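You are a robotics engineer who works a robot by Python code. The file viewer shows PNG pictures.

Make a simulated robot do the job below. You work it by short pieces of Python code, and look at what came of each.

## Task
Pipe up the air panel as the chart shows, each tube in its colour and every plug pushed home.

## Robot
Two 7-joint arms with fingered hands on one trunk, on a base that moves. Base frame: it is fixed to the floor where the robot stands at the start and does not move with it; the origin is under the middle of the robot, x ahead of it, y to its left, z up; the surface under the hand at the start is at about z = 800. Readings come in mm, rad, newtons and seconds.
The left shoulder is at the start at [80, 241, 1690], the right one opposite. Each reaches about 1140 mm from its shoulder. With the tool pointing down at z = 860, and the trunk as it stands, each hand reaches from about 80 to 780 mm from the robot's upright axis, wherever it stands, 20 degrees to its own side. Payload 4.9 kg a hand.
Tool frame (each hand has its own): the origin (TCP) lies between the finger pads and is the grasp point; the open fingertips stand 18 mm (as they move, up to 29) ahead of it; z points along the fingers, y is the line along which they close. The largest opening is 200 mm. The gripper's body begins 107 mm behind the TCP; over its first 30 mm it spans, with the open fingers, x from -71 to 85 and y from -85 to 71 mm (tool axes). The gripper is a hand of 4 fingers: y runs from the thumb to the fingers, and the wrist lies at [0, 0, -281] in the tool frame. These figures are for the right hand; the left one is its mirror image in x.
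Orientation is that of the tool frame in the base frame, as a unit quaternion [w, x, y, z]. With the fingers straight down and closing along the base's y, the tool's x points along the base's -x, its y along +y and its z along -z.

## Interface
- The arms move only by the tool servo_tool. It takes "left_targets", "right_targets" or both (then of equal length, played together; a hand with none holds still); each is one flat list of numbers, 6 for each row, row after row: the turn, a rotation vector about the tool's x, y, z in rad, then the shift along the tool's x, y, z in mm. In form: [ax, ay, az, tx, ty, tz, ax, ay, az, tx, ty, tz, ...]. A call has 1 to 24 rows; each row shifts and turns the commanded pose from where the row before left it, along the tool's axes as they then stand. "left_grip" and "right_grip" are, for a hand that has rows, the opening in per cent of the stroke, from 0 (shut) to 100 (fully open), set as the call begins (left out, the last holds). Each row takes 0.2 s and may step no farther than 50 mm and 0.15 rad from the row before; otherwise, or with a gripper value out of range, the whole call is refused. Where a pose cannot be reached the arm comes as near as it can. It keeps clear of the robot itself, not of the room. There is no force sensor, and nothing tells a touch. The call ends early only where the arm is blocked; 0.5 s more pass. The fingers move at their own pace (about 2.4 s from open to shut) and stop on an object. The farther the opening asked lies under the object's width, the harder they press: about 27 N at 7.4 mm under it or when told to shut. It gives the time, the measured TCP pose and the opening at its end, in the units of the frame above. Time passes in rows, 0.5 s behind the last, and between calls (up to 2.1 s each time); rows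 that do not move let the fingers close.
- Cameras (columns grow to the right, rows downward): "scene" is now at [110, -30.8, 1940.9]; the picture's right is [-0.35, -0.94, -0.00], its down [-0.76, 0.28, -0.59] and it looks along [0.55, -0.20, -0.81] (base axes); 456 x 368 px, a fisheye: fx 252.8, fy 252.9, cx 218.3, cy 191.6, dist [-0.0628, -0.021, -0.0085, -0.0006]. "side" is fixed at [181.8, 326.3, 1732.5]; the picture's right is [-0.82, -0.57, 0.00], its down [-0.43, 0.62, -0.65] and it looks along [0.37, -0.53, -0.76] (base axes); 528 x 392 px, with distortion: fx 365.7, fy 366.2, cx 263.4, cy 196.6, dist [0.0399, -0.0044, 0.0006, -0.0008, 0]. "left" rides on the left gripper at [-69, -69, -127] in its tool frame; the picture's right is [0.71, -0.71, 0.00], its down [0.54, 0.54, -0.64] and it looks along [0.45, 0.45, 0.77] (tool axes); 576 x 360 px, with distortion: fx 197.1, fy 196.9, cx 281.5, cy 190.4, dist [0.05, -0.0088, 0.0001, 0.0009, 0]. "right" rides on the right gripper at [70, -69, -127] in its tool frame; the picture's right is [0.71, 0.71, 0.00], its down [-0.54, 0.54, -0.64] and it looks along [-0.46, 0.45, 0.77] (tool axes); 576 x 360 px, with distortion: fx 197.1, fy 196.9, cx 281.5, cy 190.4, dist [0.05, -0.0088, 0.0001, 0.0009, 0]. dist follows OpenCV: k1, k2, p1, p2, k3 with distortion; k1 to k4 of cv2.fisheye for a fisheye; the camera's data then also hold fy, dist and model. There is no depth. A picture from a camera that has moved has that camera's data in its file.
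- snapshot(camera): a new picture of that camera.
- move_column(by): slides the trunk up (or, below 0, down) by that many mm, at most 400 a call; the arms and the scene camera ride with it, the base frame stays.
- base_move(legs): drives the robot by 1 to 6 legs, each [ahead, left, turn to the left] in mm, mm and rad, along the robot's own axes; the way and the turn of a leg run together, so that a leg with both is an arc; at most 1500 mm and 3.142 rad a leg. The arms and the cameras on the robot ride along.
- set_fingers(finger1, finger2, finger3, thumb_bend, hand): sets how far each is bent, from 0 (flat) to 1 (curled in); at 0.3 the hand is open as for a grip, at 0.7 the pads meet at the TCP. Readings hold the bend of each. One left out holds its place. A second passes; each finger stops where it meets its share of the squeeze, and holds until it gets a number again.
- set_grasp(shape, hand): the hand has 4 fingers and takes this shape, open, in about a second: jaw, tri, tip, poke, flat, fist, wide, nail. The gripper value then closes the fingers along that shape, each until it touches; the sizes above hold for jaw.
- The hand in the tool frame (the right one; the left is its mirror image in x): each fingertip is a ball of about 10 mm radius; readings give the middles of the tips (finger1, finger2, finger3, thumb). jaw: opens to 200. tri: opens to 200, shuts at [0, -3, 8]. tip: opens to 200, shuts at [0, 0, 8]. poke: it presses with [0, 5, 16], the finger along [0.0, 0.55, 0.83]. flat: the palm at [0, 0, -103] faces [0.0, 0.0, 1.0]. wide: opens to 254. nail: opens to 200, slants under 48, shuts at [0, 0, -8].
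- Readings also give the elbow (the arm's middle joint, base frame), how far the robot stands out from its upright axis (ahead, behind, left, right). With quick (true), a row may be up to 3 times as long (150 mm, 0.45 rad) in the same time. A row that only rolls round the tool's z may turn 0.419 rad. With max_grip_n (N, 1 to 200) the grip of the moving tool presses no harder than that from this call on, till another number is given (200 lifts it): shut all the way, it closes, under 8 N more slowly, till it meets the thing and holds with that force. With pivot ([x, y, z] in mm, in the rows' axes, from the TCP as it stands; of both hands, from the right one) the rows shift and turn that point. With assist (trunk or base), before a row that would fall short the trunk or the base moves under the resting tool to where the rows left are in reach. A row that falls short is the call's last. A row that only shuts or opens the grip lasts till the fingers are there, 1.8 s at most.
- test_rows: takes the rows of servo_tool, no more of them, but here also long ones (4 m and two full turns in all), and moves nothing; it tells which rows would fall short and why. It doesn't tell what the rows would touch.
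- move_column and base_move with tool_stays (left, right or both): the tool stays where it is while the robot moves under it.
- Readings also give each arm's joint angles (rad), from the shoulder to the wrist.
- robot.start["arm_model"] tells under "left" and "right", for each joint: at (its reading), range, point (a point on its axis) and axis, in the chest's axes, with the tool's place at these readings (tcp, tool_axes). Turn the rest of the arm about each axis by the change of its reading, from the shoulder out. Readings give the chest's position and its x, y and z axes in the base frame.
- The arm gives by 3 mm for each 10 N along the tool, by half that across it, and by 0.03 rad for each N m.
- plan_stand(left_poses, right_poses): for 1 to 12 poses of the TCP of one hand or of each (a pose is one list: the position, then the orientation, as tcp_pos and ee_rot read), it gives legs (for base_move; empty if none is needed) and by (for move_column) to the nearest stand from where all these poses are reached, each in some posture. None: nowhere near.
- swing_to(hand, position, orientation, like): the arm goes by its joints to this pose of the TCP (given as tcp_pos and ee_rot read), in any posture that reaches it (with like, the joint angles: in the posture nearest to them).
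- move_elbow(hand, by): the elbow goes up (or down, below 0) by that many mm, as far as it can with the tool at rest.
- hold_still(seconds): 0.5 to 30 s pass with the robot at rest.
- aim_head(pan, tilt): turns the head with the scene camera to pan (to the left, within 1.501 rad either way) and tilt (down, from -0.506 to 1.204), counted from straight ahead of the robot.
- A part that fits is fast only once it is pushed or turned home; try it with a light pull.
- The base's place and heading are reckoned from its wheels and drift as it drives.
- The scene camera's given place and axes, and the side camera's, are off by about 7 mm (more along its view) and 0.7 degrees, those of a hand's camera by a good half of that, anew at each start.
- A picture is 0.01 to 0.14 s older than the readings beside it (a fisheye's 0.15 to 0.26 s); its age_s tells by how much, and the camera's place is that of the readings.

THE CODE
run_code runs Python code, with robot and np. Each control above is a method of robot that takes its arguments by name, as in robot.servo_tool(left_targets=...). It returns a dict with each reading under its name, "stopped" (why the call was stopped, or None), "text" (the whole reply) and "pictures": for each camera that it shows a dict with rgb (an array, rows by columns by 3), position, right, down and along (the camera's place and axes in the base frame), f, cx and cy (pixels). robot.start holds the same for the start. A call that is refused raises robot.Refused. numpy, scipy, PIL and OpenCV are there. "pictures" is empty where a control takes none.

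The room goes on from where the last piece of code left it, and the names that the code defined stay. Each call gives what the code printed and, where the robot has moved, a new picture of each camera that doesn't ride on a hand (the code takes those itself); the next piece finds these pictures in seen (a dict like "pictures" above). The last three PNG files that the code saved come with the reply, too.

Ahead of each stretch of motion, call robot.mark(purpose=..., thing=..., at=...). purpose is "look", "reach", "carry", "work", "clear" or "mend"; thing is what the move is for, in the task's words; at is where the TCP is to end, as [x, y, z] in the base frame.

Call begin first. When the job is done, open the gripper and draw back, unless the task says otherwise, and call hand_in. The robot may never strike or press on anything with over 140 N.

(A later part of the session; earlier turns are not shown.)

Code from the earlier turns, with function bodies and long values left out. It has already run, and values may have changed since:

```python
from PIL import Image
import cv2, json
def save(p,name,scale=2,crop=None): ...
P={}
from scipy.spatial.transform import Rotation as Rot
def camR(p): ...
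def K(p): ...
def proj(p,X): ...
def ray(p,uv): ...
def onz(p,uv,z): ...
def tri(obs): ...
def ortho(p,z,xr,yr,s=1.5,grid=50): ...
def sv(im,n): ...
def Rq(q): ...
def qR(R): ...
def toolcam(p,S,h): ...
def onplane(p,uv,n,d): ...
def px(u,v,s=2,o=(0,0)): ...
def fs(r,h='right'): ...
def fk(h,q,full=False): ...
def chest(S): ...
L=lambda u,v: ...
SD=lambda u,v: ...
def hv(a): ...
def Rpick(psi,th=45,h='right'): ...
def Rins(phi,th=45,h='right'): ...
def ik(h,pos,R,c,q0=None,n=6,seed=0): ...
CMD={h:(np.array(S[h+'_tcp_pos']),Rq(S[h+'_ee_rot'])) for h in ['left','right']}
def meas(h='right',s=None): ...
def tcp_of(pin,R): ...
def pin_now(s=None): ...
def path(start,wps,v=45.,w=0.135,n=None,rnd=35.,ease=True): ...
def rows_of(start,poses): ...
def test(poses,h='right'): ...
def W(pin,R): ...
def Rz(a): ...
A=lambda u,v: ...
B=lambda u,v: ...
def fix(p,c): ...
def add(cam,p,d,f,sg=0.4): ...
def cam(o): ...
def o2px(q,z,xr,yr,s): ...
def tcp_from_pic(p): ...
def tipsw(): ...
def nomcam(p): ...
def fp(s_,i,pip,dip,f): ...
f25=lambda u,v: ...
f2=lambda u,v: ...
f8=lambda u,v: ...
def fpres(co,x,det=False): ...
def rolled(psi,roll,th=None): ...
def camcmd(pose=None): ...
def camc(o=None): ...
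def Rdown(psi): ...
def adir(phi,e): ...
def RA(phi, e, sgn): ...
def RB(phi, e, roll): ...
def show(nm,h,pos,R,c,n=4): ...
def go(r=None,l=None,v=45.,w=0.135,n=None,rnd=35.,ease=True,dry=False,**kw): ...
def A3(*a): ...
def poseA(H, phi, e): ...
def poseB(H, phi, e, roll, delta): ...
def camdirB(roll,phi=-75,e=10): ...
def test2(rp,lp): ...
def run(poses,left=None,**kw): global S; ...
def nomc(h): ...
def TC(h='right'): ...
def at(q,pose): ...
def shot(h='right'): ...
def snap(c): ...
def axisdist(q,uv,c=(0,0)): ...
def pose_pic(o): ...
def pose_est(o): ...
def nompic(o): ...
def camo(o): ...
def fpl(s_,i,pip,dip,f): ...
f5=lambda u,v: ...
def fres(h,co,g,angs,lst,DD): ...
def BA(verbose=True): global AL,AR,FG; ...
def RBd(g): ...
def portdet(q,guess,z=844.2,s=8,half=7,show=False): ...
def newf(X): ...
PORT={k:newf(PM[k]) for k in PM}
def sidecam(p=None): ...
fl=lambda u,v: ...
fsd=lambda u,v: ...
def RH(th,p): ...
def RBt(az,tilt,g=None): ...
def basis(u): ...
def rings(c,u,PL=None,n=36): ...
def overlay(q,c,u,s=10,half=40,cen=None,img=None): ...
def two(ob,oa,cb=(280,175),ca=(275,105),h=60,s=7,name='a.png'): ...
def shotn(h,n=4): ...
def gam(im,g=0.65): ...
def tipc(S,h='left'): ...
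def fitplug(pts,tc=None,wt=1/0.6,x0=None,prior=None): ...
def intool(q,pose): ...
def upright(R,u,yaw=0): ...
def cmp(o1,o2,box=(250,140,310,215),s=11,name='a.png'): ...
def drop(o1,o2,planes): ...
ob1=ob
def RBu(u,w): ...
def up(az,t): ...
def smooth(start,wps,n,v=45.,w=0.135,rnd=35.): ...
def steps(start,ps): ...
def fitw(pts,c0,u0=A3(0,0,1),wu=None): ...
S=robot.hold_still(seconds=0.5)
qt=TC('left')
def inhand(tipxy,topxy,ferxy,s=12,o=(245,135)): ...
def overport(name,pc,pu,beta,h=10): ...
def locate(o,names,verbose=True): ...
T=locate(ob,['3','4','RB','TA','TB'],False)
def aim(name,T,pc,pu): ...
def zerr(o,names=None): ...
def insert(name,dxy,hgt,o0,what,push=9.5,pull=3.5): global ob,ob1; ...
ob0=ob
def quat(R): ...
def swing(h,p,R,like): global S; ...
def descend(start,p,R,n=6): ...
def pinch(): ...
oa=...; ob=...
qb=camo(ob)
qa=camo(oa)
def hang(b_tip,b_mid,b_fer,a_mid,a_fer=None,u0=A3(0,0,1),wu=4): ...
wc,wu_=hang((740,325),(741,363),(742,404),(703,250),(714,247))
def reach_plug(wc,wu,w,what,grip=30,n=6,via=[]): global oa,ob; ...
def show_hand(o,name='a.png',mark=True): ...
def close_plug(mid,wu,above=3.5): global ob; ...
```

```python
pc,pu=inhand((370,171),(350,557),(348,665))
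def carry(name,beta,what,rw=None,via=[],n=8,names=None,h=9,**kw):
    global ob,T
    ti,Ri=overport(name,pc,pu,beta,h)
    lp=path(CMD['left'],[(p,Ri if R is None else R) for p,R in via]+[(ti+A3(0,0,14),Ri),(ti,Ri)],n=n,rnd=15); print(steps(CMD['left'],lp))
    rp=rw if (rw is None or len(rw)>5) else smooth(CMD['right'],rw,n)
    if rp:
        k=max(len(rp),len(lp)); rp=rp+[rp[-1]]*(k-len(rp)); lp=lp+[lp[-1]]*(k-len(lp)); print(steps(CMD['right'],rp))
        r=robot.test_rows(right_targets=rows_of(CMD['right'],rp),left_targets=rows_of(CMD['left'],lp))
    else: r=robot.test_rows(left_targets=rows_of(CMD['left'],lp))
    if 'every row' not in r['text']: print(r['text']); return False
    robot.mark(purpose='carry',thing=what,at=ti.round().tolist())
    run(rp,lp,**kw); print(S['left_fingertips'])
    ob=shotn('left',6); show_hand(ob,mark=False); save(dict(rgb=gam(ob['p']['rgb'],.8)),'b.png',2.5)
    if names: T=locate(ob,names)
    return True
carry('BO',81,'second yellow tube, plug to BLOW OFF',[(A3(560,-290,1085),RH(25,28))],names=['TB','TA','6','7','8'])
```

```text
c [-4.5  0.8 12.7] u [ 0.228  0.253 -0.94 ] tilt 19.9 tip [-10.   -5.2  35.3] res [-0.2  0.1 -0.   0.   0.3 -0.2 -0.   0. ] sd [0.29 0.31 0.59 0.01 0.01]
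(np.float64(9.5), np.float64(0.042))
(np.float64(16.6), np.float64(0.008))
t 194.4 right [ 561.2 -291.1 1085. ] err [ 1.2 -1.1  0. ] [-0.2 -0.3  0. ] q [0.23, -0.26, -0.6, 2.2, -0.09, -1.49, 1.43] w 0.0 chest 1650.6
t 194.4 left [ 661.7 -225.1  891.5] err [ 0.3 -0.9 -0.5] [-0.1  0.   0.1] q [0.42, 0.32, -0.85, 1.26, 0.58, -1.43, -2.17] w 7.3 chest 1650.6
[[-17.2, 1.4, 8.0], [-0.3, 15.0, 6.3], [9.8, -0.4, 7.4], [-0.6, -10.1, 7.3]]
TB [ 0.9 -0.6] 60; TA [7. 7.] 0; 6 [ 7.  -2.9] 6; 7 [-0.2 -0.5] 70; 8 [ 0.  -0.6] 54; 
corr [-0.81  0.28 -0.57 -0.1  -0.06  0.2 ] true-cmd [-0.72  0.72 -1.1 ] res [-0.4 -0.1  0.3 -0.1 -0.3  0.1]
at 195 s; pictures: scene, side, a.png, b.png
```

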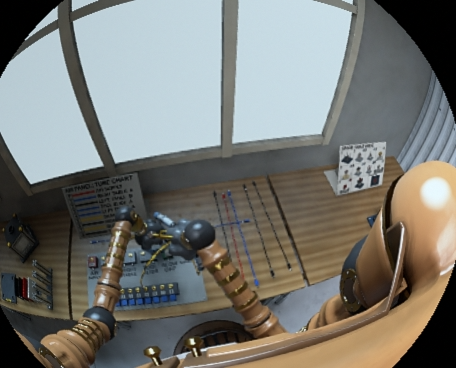

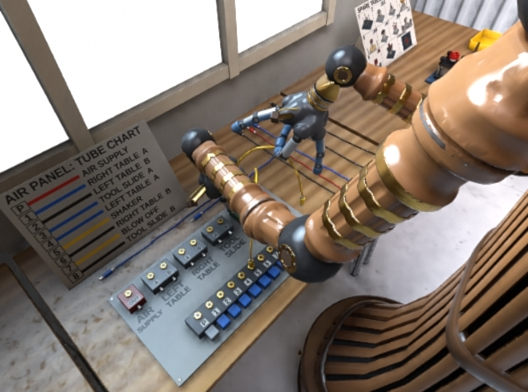

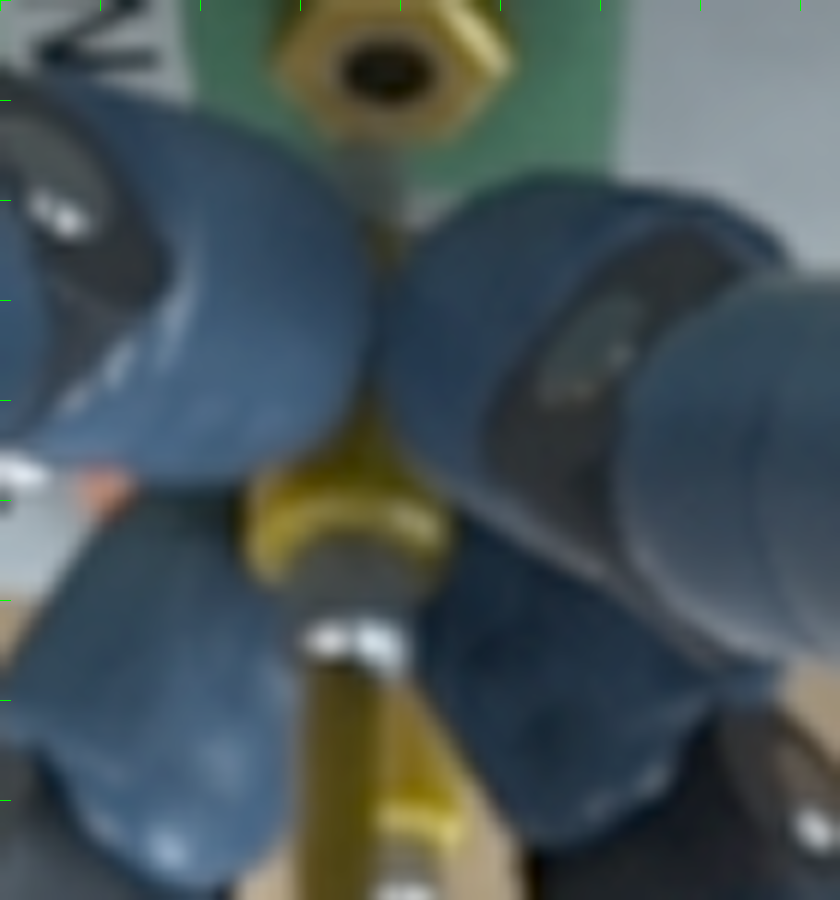

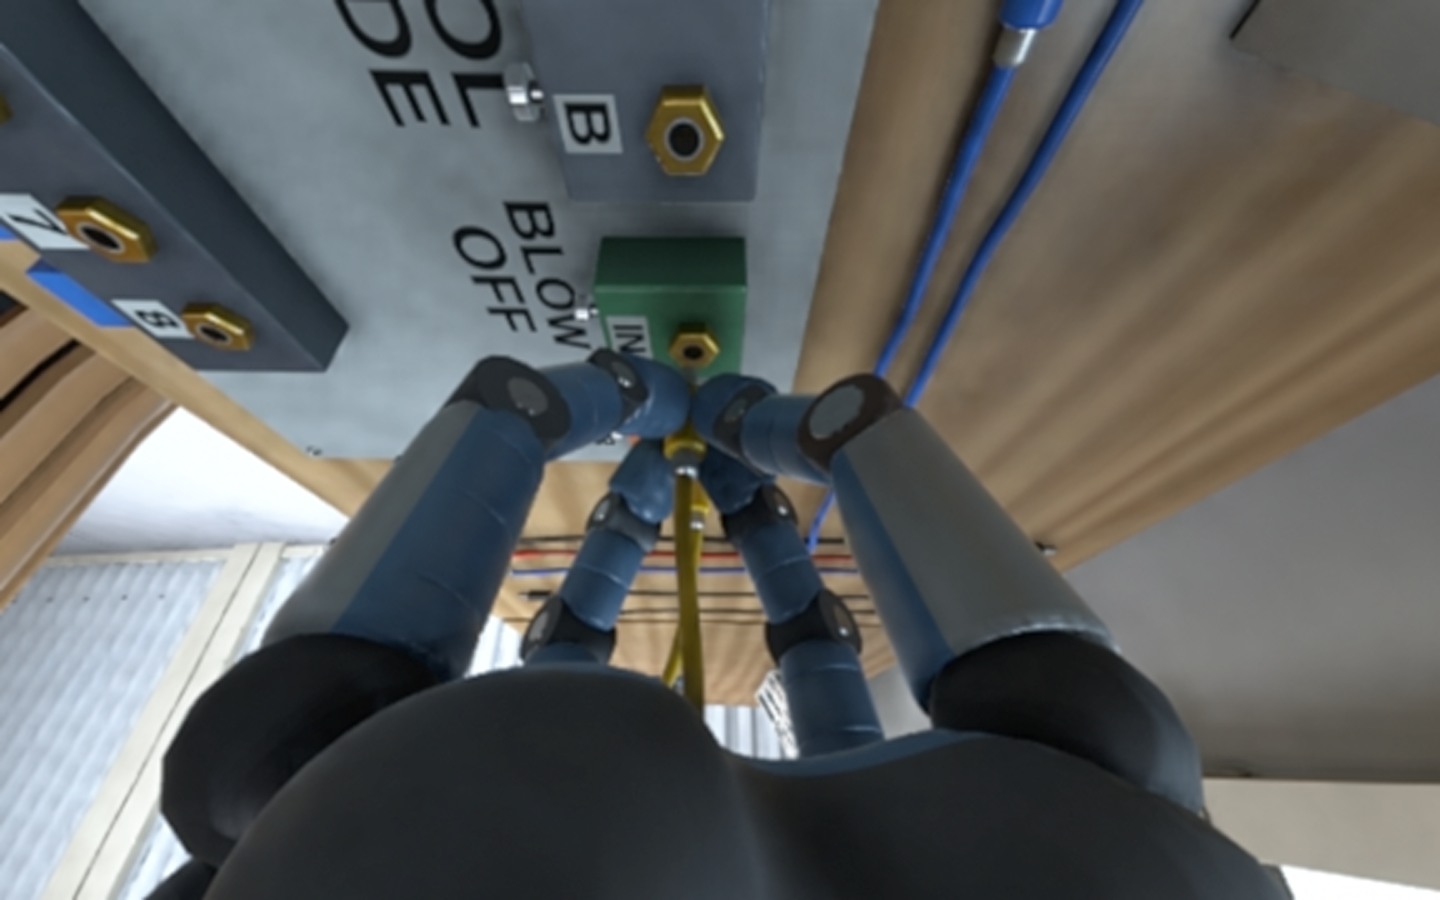

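```python
def finish(name,what,tipxy,topxy,ferxy,names):
    global pc,pu,T,ob0
    T=locate(ob,names+[name],False)
    pc,pu=inhand(tipxy,topxy,ferxy); dxy,hgt=aim(name,T,pc,pu); ob0=ob
    ok=insert(name,dxy,hgt,ob0,what,push=10,pull=4.5)
    Image.fromarray(np.hstack([cv2.resize(gam(o['p']['rgb'][135:210,250:310]),None,fx=9,fy=9,interpolation=cv2.INTER_CUBIC) for o in (ob0,ob1,ob)])).save('a.png')
    T2=locate(ob,names,False); print('body end above port',((T2[0]+T2[1]@pc-PORT[name])-[0,0,13]).round(1),'cam pull lag',((T2[0]-ob['cmd'][0])-(T[0]-ob0['cmd'][0])).round(1))
finish('BO','yellow plug into BLOW OFF',(368,176),(348,552),(350,658),['TB','7','8'])
```

```text
corr [-0.96  0.23 -0.58 -0.22 -0.13  0.14] true-cmd [-0.87  0.66 -1.11] res [-0.  -0.4  0.4 -0.1 -0.2  0.1 -0.7  0.4]
c [-4.7  0.9 12.8] u [ 0.211  0.228 -0.951] tilt 18.1 tip [-9.7 -4.6 35.6] res [-0.6  0.1 -0.2  0.   0.6 -0.2  0.5 -0.4] sd [0.3  0.32 0.62 0.01 0.01]
tip off [-1.2 -0.1 10.8] axis [0.01  0.032 0.999] body end above port 20.799999999999997
t 196.5 left [ 663.1 -223.9  878.7] err [0.5 0.5 1.4] [-0.1 -0.  -0.1] q [0.4, 0.33, -0.85, 1.22, 0.6, -1.39, -2.18] w 7.2 chest 1650.7
entry lag [-0.3  0.7  1. ]
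t 198.6 left [ 663.8 -224.8  872.5] err [ 1.2 -0.4 -3.3] [ 0.2 -0.  -0. ] q [0.41, 0.34, -0.88, 1.21, 0.61, -1.37, -2.17] w 7.2 chest 1649.7
pull lag [ 1.1  0.  -3.2] [[-17.5, 0.8, 7.9], [-0.3, 15.0, 6.3], [9.9, 1.1, 7.6], [-0.6, -10.1, 7.3]]

corr [-1.48  0.11 -0.58 -0.16 -0.12  0.29] true-cmd [-0.26  0.78 -4.18] res [-0.6 -0.   0.5 -0.2 -0.4  0.1]
body end above port [0.8 0.7 1.4] cam pull lag [ 0.6  0.1 -3.1]
at 199 s; pictures: scene, side, a.png
```

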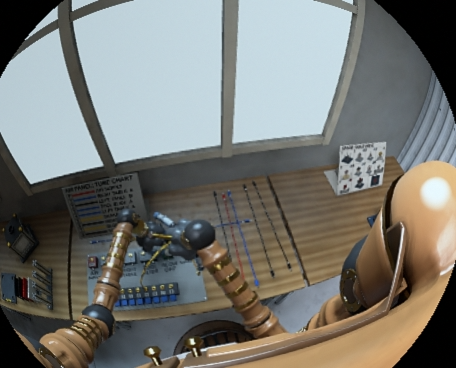

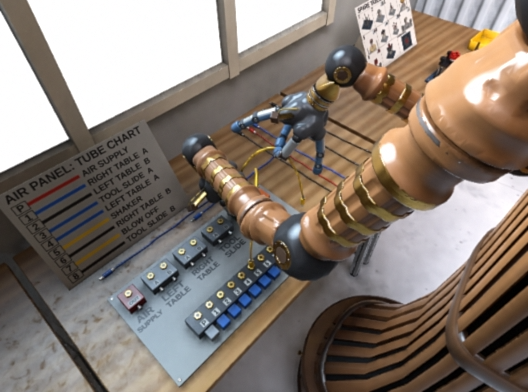

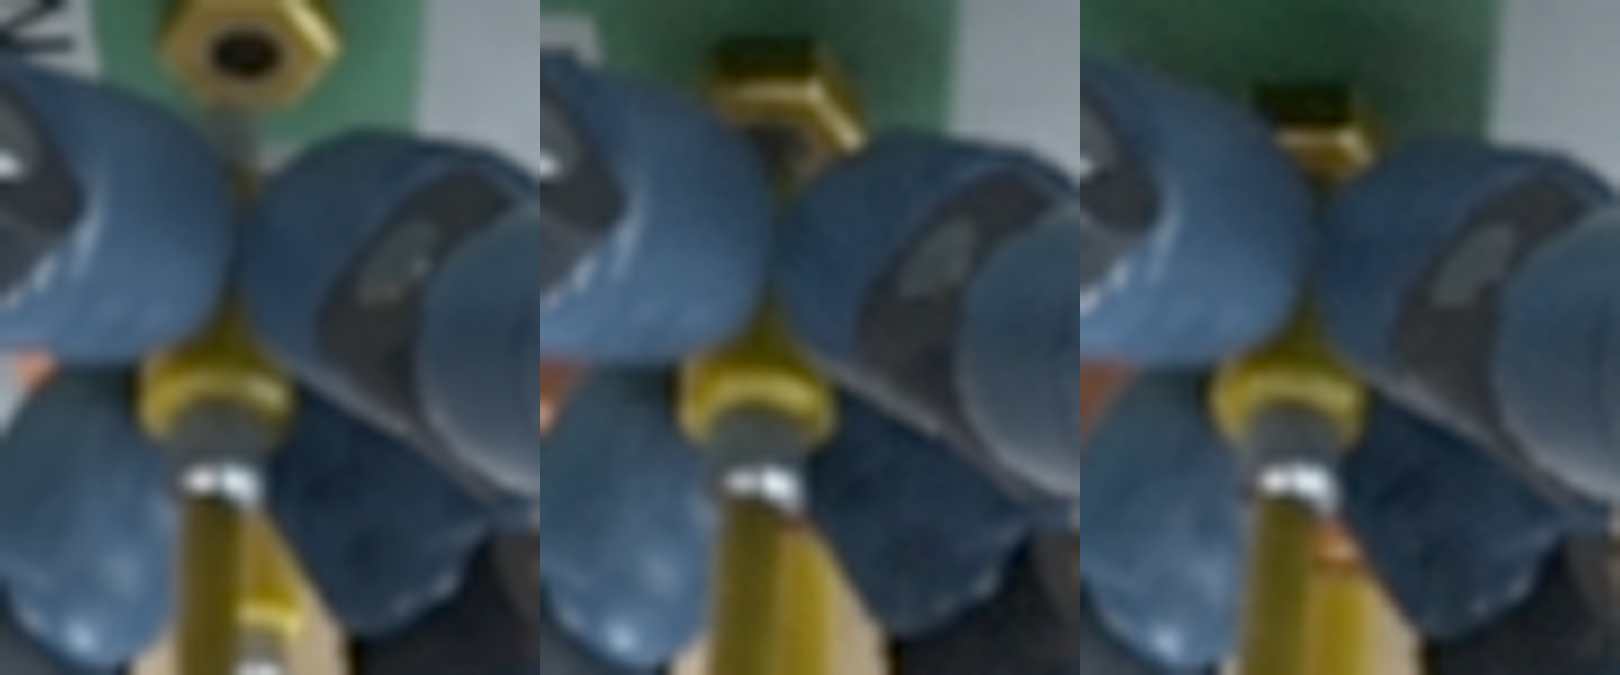

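```python
t0,R0=CMD['left']
R2=RBu(up(20,14),up(115,30)); Rm=Rot.from_matrix([R0,R2]).mean().as_matrix()
lp=[(t0,R0)]*2+path((t0,R0),[(t0+A3(0,8,30),R0),(A3(668,-160,945),R0),(A3(600,-55,1000),R0),(A3(495,-25,1020),Rm),(A3(420,-100,1010),R2),(A3(435,-205,990),R2)],n=18,rnd=25)
rp=[CMD['right']]*6+smooth(CMD['right'],[(A3(560,-262,1090),RH(20,0))],11)
def both(rp,lp,mark,**kw):
    global oa,ob
    k=max(len(rp or []),len(lp or [])); a={}
    if rp: rp=rp+[rp[-1]]*(k-len(rp)); print('R',steps(CMD['right'],rp))
    if lp: lp=lp+[lp[-1]]*(k-len(lp)); print('L',steps(CMD['left'],lp))
    idx=np.unique(np.linspace(0,k-1,min(24,k)).round().astype(int))
    if rp: a['right_targets']=rows_of(CMD['right'],[rp[i] for i in idx])
    if lp: a['left_targets']=rows_of(CMD['left'],[lp[i] for i in idx])
    r=robot.test_rows(**a)
    if 'every row' not in r['text']: print(r['text']); return False
    robot.mark(purpose=mark[0],thing=mark[1],at=[float(round(x)) for x in mark[2]])
    run(rp,lp,**kw)
    oa=shot('right'); ob=shot('left'); save(oa['p'],'a.png',2.5); save(dict(rgb=gam(ob['p']['rgb'],.8)),'b.png',2.5); return True
both(rp,lp,('reach','near plug of the second yellow tube',(435,-205,990)),left_grip=35)
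```

```text
R (np.float64(5.1), np.float64(0.09))
L (np.float64(40.4), np.float64(0.122))
t 206.3 right [ 560.7 -262.9 1089.1] err [ 0.7 -0.9 -0.9] [-0.2  0.2  0. ] q [0.51, 0.35, -1.24, 1.91, 0.36, -2.0, 2.1] w 0.0 chest 1648.7
t 206.3 left [ 433.8 -205.2  989. ] err [-1.2 -0.2 -1. ] [ 0.1 -0.2 -0.3] q [1.33, -0.89, -0.64, 2.14, -0.01, -1.58, -2.32] w 68.9 chest 1648.7
at 207 s; pictures: scene, side, a.png, b.png
```

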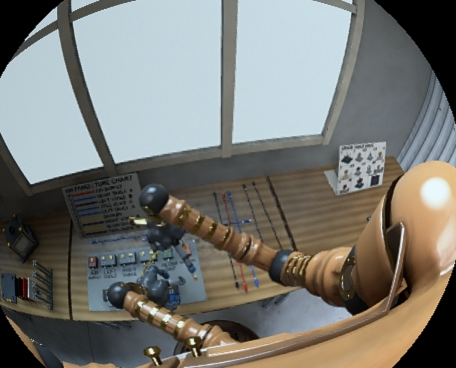

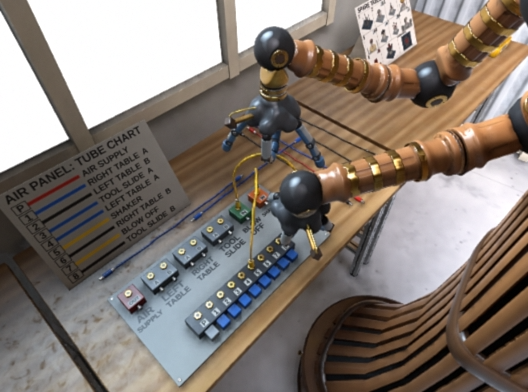

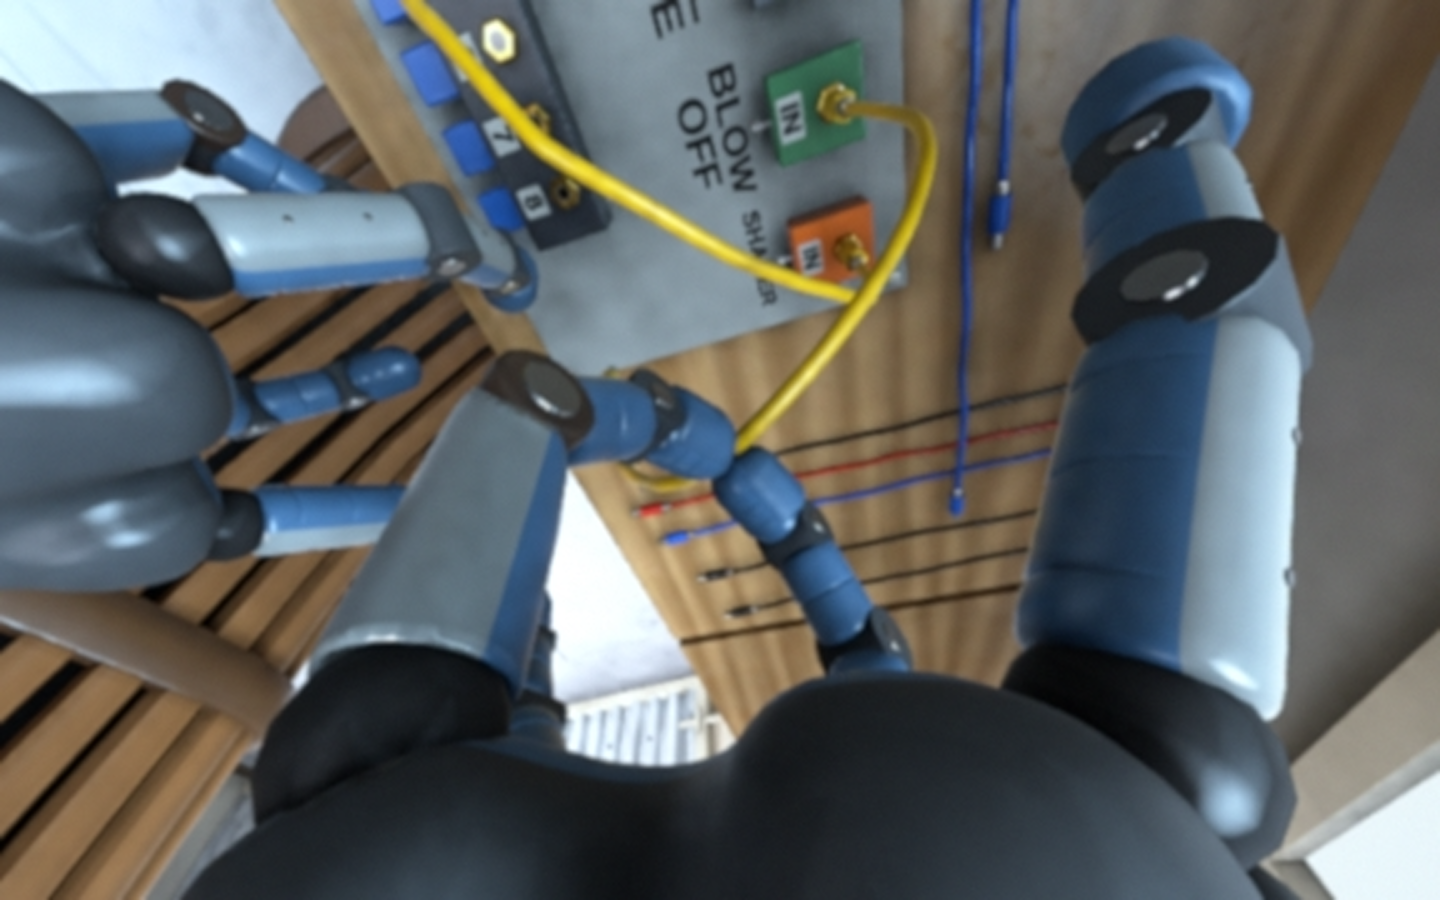

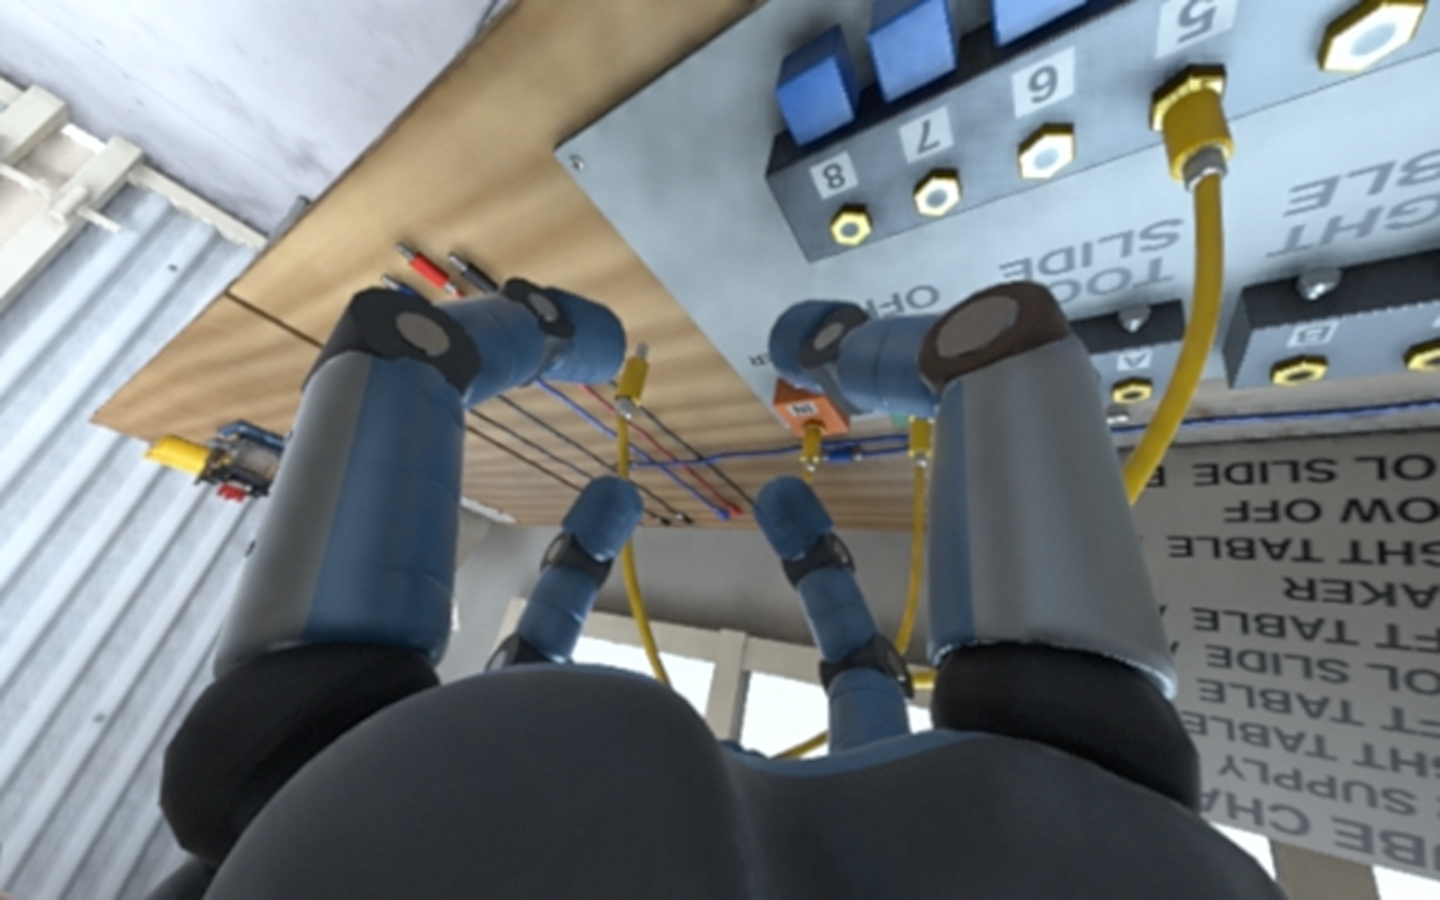

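```python
oa=shot('right'); ob=shot('left'); two(ob,oa,(253,152),(246,156),25,16)
```

```text
at 210 s; pictures: a.png
```

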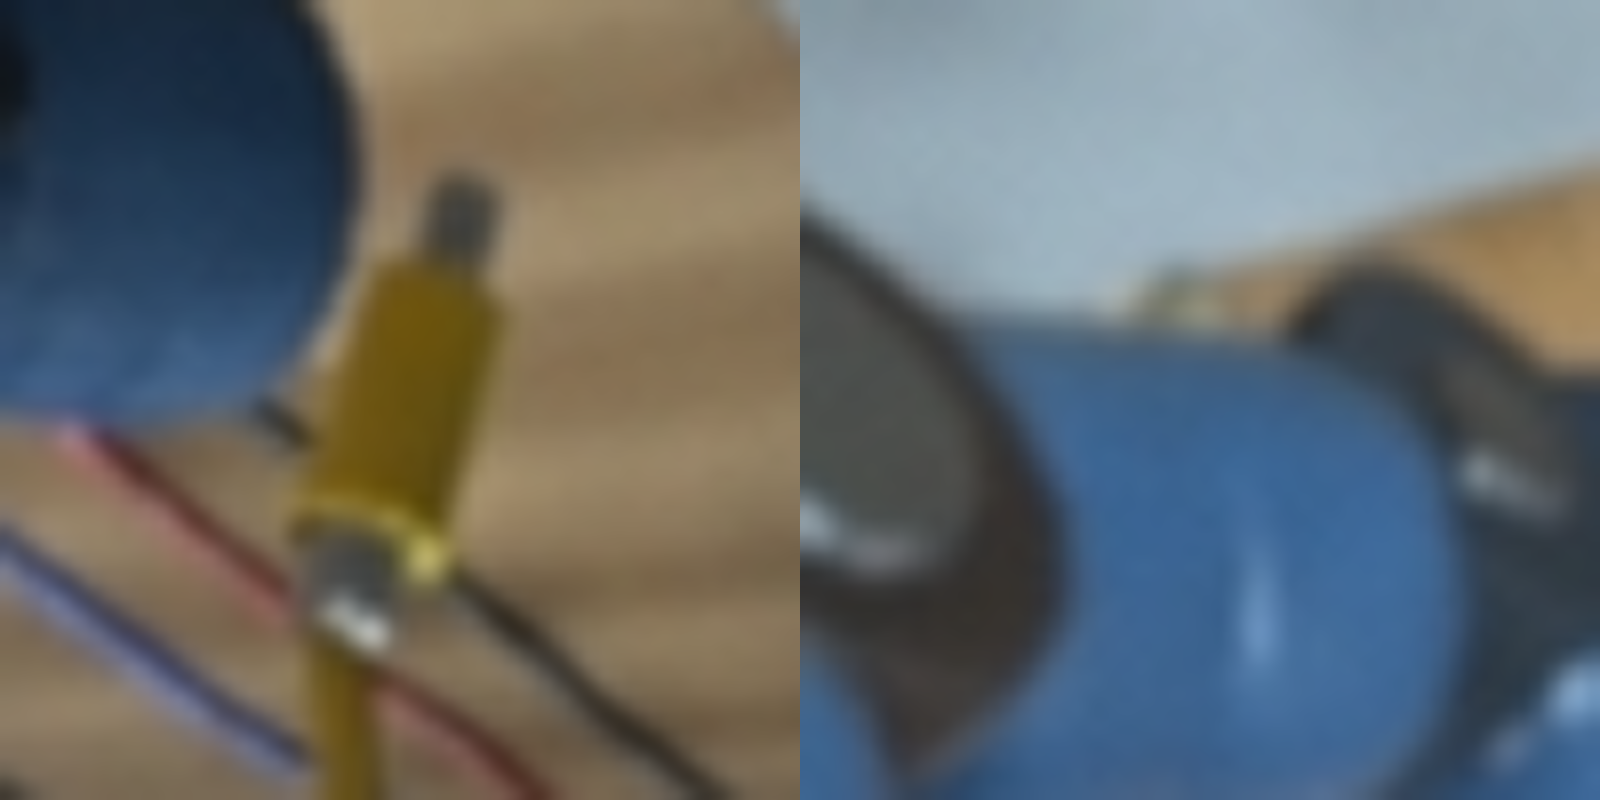

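```python
qb=camo(ob); qa=camo(oa); ob_=(228,127); oa_=(221,131)
wc,wu_=fitw([(qb,-22.9,px(466,205,16,ob_),.4),(qb,22,px(347,625,16,ob_),.4),(qb,0,px(403,420,16,ob_),.4),(qa,-22.9,px(380,298,16,oa_),.7)],A3(475,-293,898),up(20,16),6)
Image.fromarray(np.hstack([overlay(qb,wc,wu_,10,28),overlay(qa,wc,wu_,10,28)])).save('c.png')
reach_plug(wc,wu_,up(112,29),'near plug of the second yellow tube',n=7)
```

```text
c [ 459.5 -301.8  916.5] u [0.002 0.045 0.999] tilt 2.6 az 88.0 res [ 0.4 -0.  -0.3  0.6  0.7 -0.9 -0.3  1.8 -1.5 -0.3]
in-hand tilt 26.7
(np.float64(25.0), np.float64(0.095))
every row is in reach
left fingertips at the last pose, as now bent (base frame): [[419.0, -289.0, 905.0], [442.0, -339.0, 936.0], [499.0, -314.0, 935.0], [477.0, -263.0, 904.0]]
t 213.5 left [ 457.1 -298.4  926.5] err [-0.9 -0.4 -0.9] [ 0.1 -0.2 -0.2] q [1.33, -0.92, -0.73, 1.9, -0.09, -1.35, -2.67] w 59.3 chest 1650.1
at 214 s; pictures: scene, side, c.png, a.png
```

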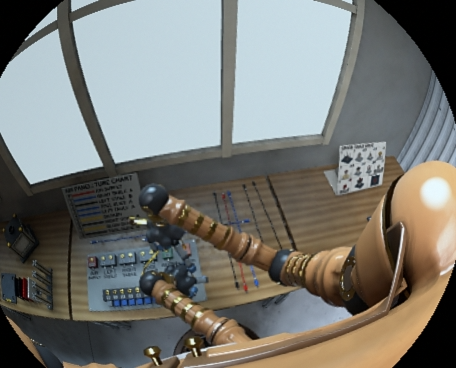

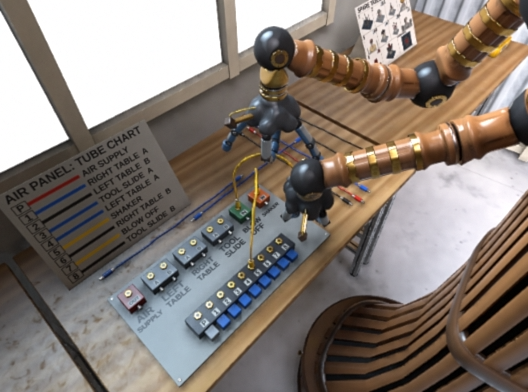

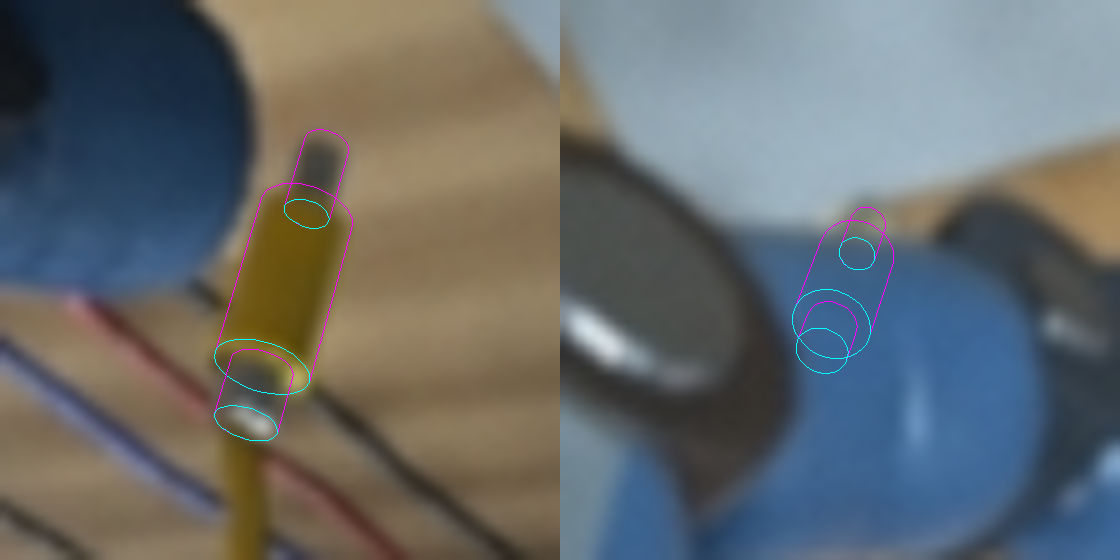

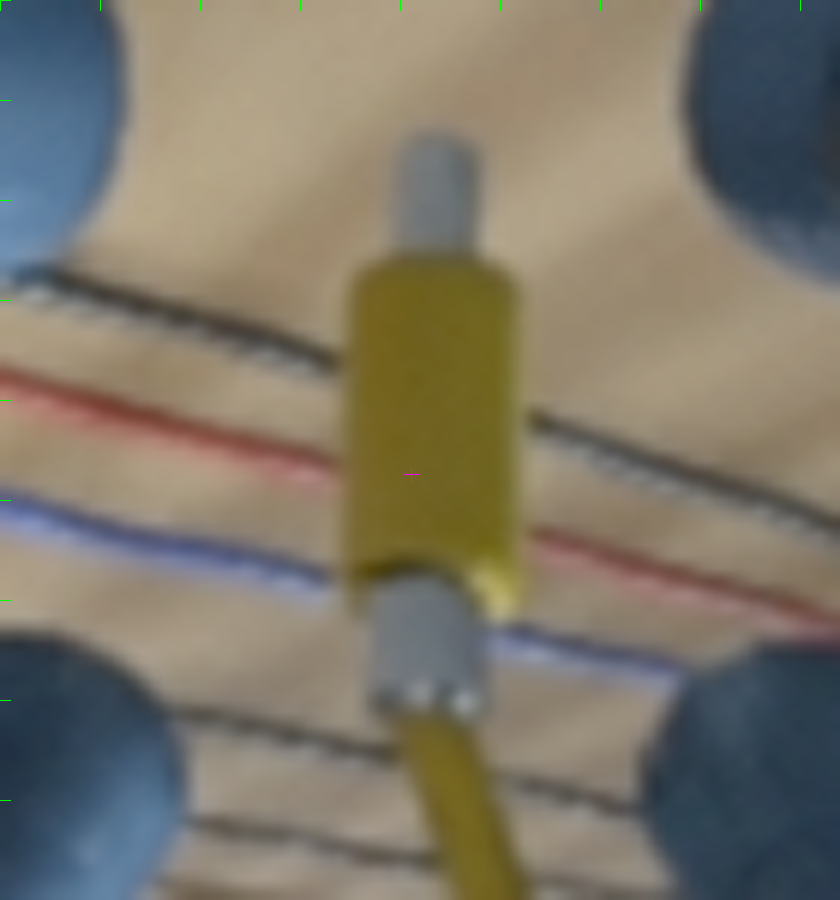

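```python
close_plug((434,443),wu_,2.5)
```

```text
shift [ 1.2 -1.2  0.1]
t 216.5 left [ 458.7 -296.8  926.9] err [-0.9  0.5 -0.4] [ 0.1 -0.2 -0.2] q [1.33, -0.91, -0.74, 1.9, -0.09, -1.35, -2.67] w 6.6 chest 1650.0
[[-11.7, -0.3, 6.6], [0.0, 17.3, 8.0], [13.4, -0.3, 7.4], [0.1, -9.5, 7.5]]
at 216 s; pictures: scene, side, a.png
```

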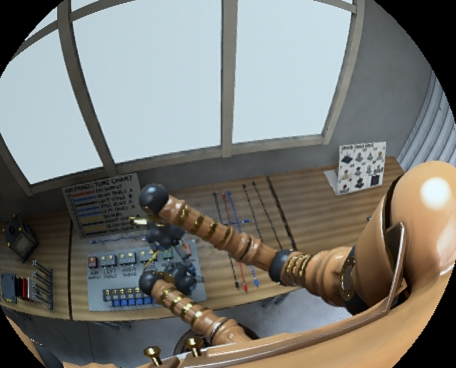

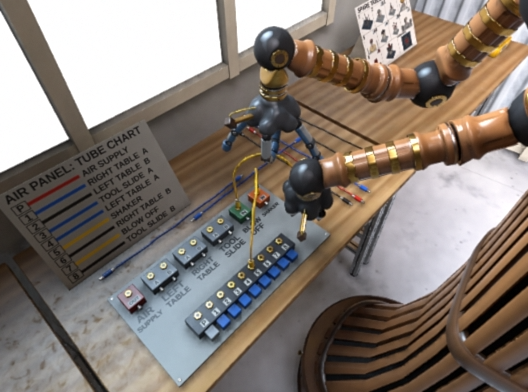

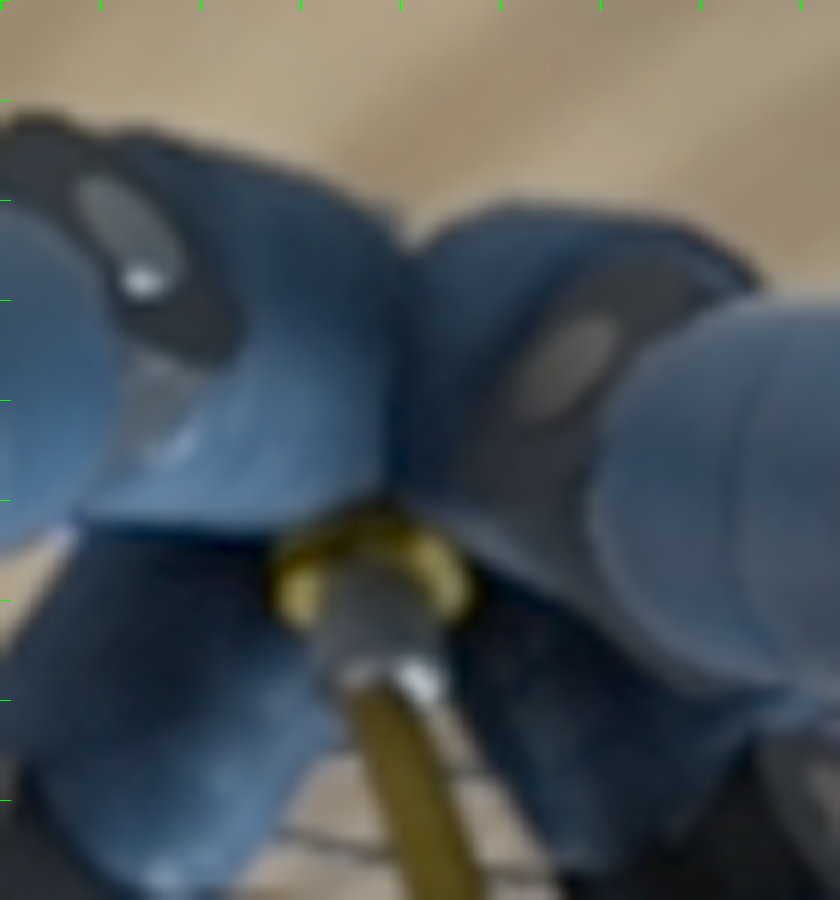

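```python
pc,pu=inhand((370,246),(373,590),(380,692))
ta,Ra=CMD['right']; t0,R0=CMD['left']
rp=[(ta,Ra)]*2+path((ta,Ra),[(ta+A3(15,-40,10),Ra),(A3(600,-480,1070),Rdown(0)),(A3(612,-676,885),Rdown(-8))],n=14)
def carry(name,beta,what,rw=None,via=[],n=8,names=None,h=9,wait=0,**kw):
    global ob,T,oa
    ti,Ri=overport(name,pc,pu,beta,h)
    lp=[CMD['left']]*wait+path(CMD['left'],[(p,Ri if R is None else R) for p,R in via]+[(ti+A3(0,0,14),Ri),(ti,Ri)],n=n,rnd=15)
    rp=rw if (rw is None or len(rw)>5) else smooth(CMD['right'],rw,n)
    if not both(rp,lp,('carry',what,ti),**kw): return False
    print(S['left_fingertips'])
    ob=shotn('left',6); show_hand(ob,'c.png',mark=False)
    if names: T=locate(ob,names)
    return True
carry('7',171,'second yellow tube, plug to port 7',rp,n=12,wait=3,names=['8','7','6','4','TA','TB'],right_grip=8,max_grip_n=200)
```

```text
c [-0.5  3.4 13.2] u [ 0.182  0.134 -0.974] tilt 13.1 tip [-4.9  0.2 36.5] res [-0.2 -0.1  0.  -0.   0.7  0.1 -0.5  0.5] sd [0.33 0.35 0.66 0.01 0.01]
R (np.float64(38.1), np.float64(0.073))
L (np.float64(14.0), np.float64(0.098))
t 220.8 right [ 611.6 -677.8  883.3] err [-0.4 -1.8 -1.7] [0.  0.  0.1] q [1.37, 0.3, -1.33, 1.45, 0.29, -1.52, 1.64] w 17.2 chest 1650.4
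t 220.8 left [ 484.3 -154.1  891.6] err [ 0.1 -1.5 -0.1] [-0.3  0.1 -0.2] q [1.44, -0.92, -0.74, 1.88, -0.44, -1.01, -1.7] w 6.6 chest 1650.4
[[-11.7, -0.3, 6.6], [0.0, 17.3, 8.0], [12.8, -1.5, 7.0], [0.1, -9.5, 7.5]]
8 [ 0.2 -0.5] 56; 7 [0.1 0.1] 111; 6 [0.6 0. ] 71; 4 [0.2 0.2] 128; TA [-6.9  7. ] 8; TB [-0.4 -0.5] 31; 
corr [ 0.08  0.07 -0.38 -0.02 -0.35  0.25] true-cmd [-0.12 -0.62 -0.64] res [ 0.6 -0.3 -0.5  0.2 -0.1 -0.7 -0.3  0.2  0.6  0.5]
at 221 s; pictures: scene, side, a.png, b.png, c.png
```

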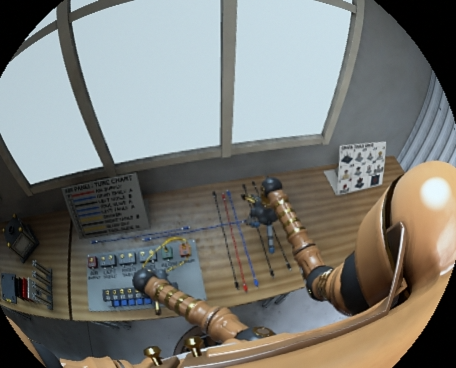

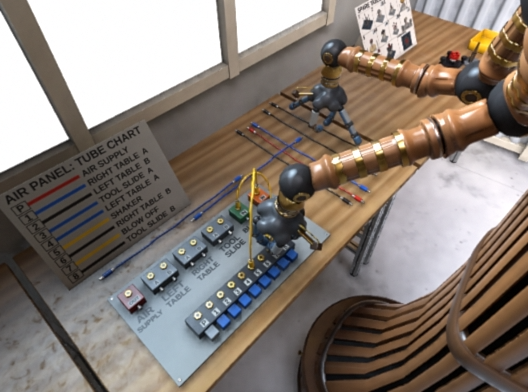

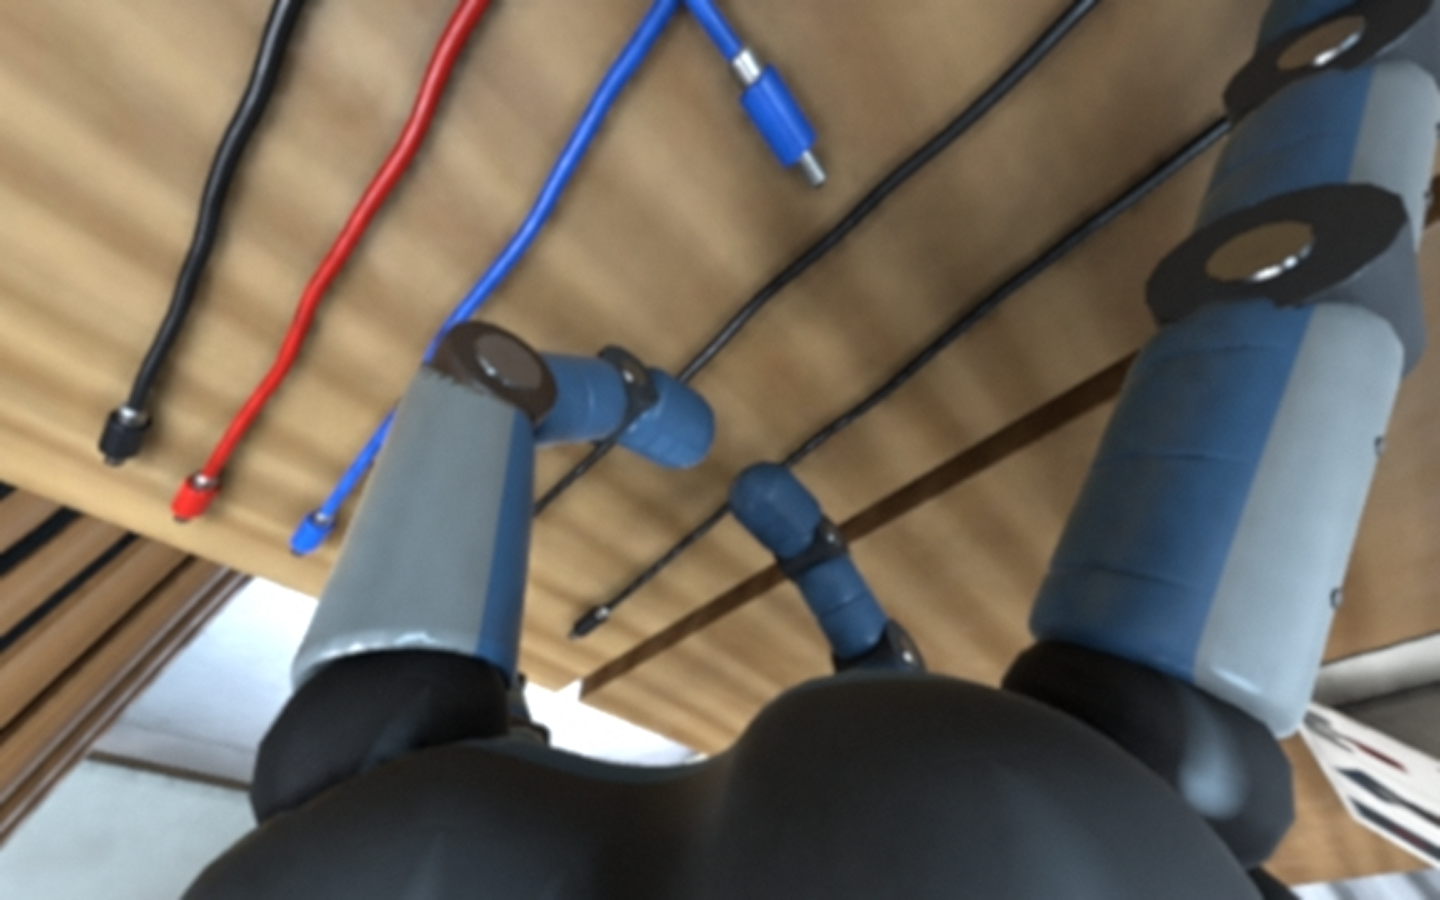

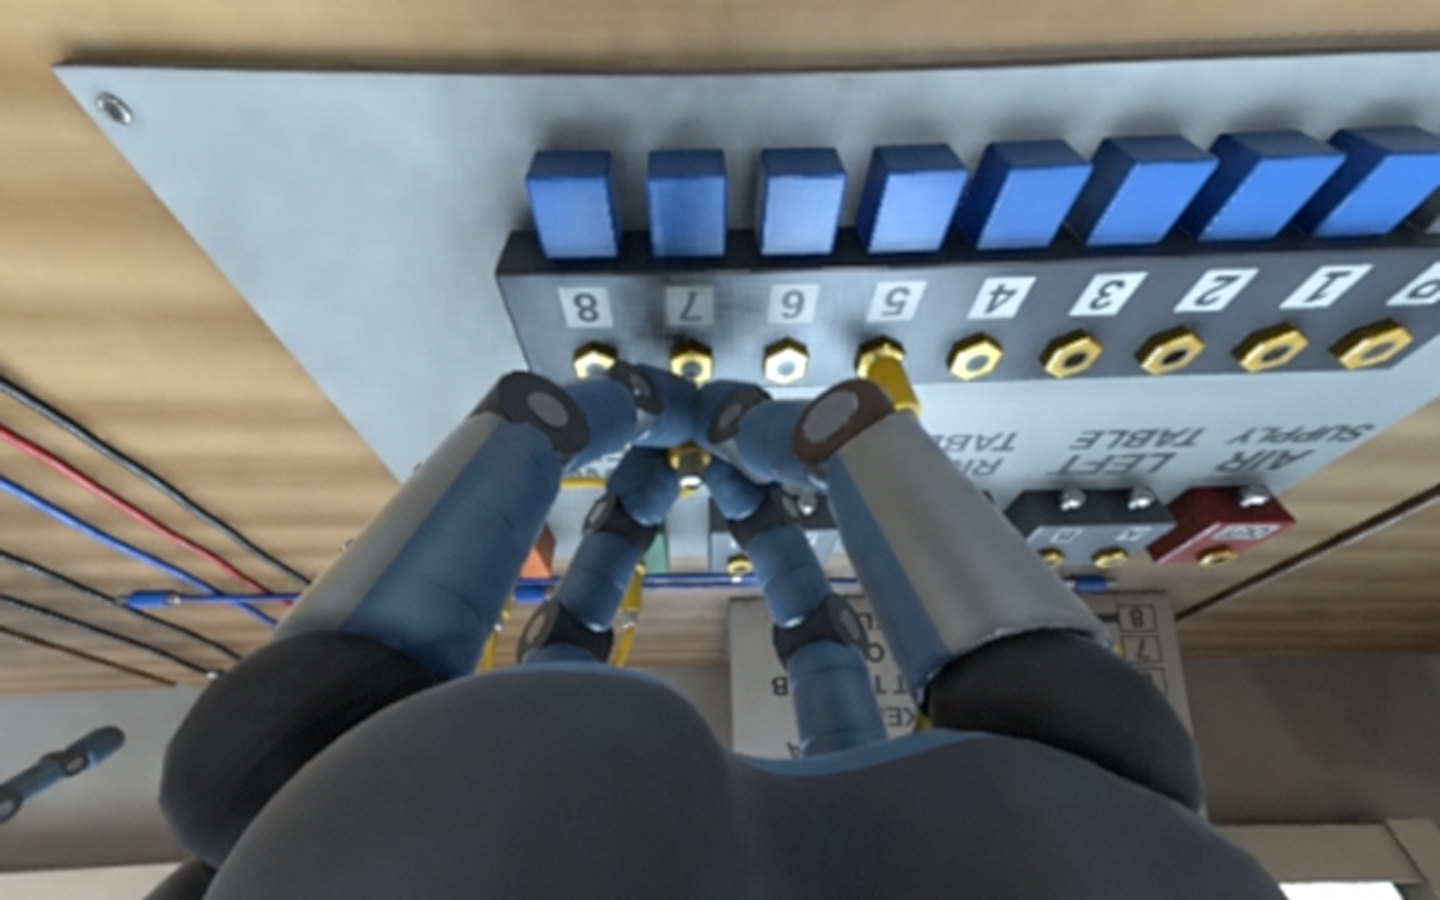

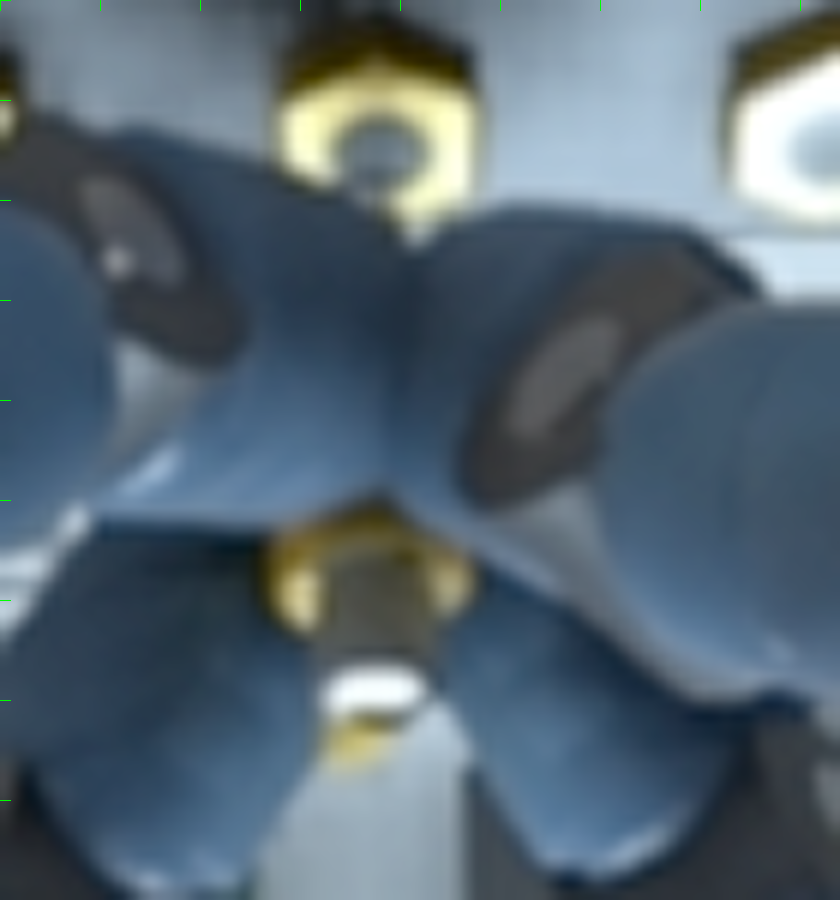

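```python
def avg(c,n=5):
    ims=[snap(c)['rgb'].astype(np.float32) for i in range(n)]; P[c]=dict(P[c]); P[c]['rgb']=np.mean(ims,0).round().astype(np.uint8); return P[c]
avg('side'); avg('scene')
save(P['side'],'a.png',7,(200,140,350,290)); save(P['scene'],'b.png',9,(120,220,230,320))
save(dict(rgb=gam(ob['p']['rgb'])),'c.png',7,(180,140,330,280))
```

```text
at 221 s; pictures: a.png, b.png, c.png
```

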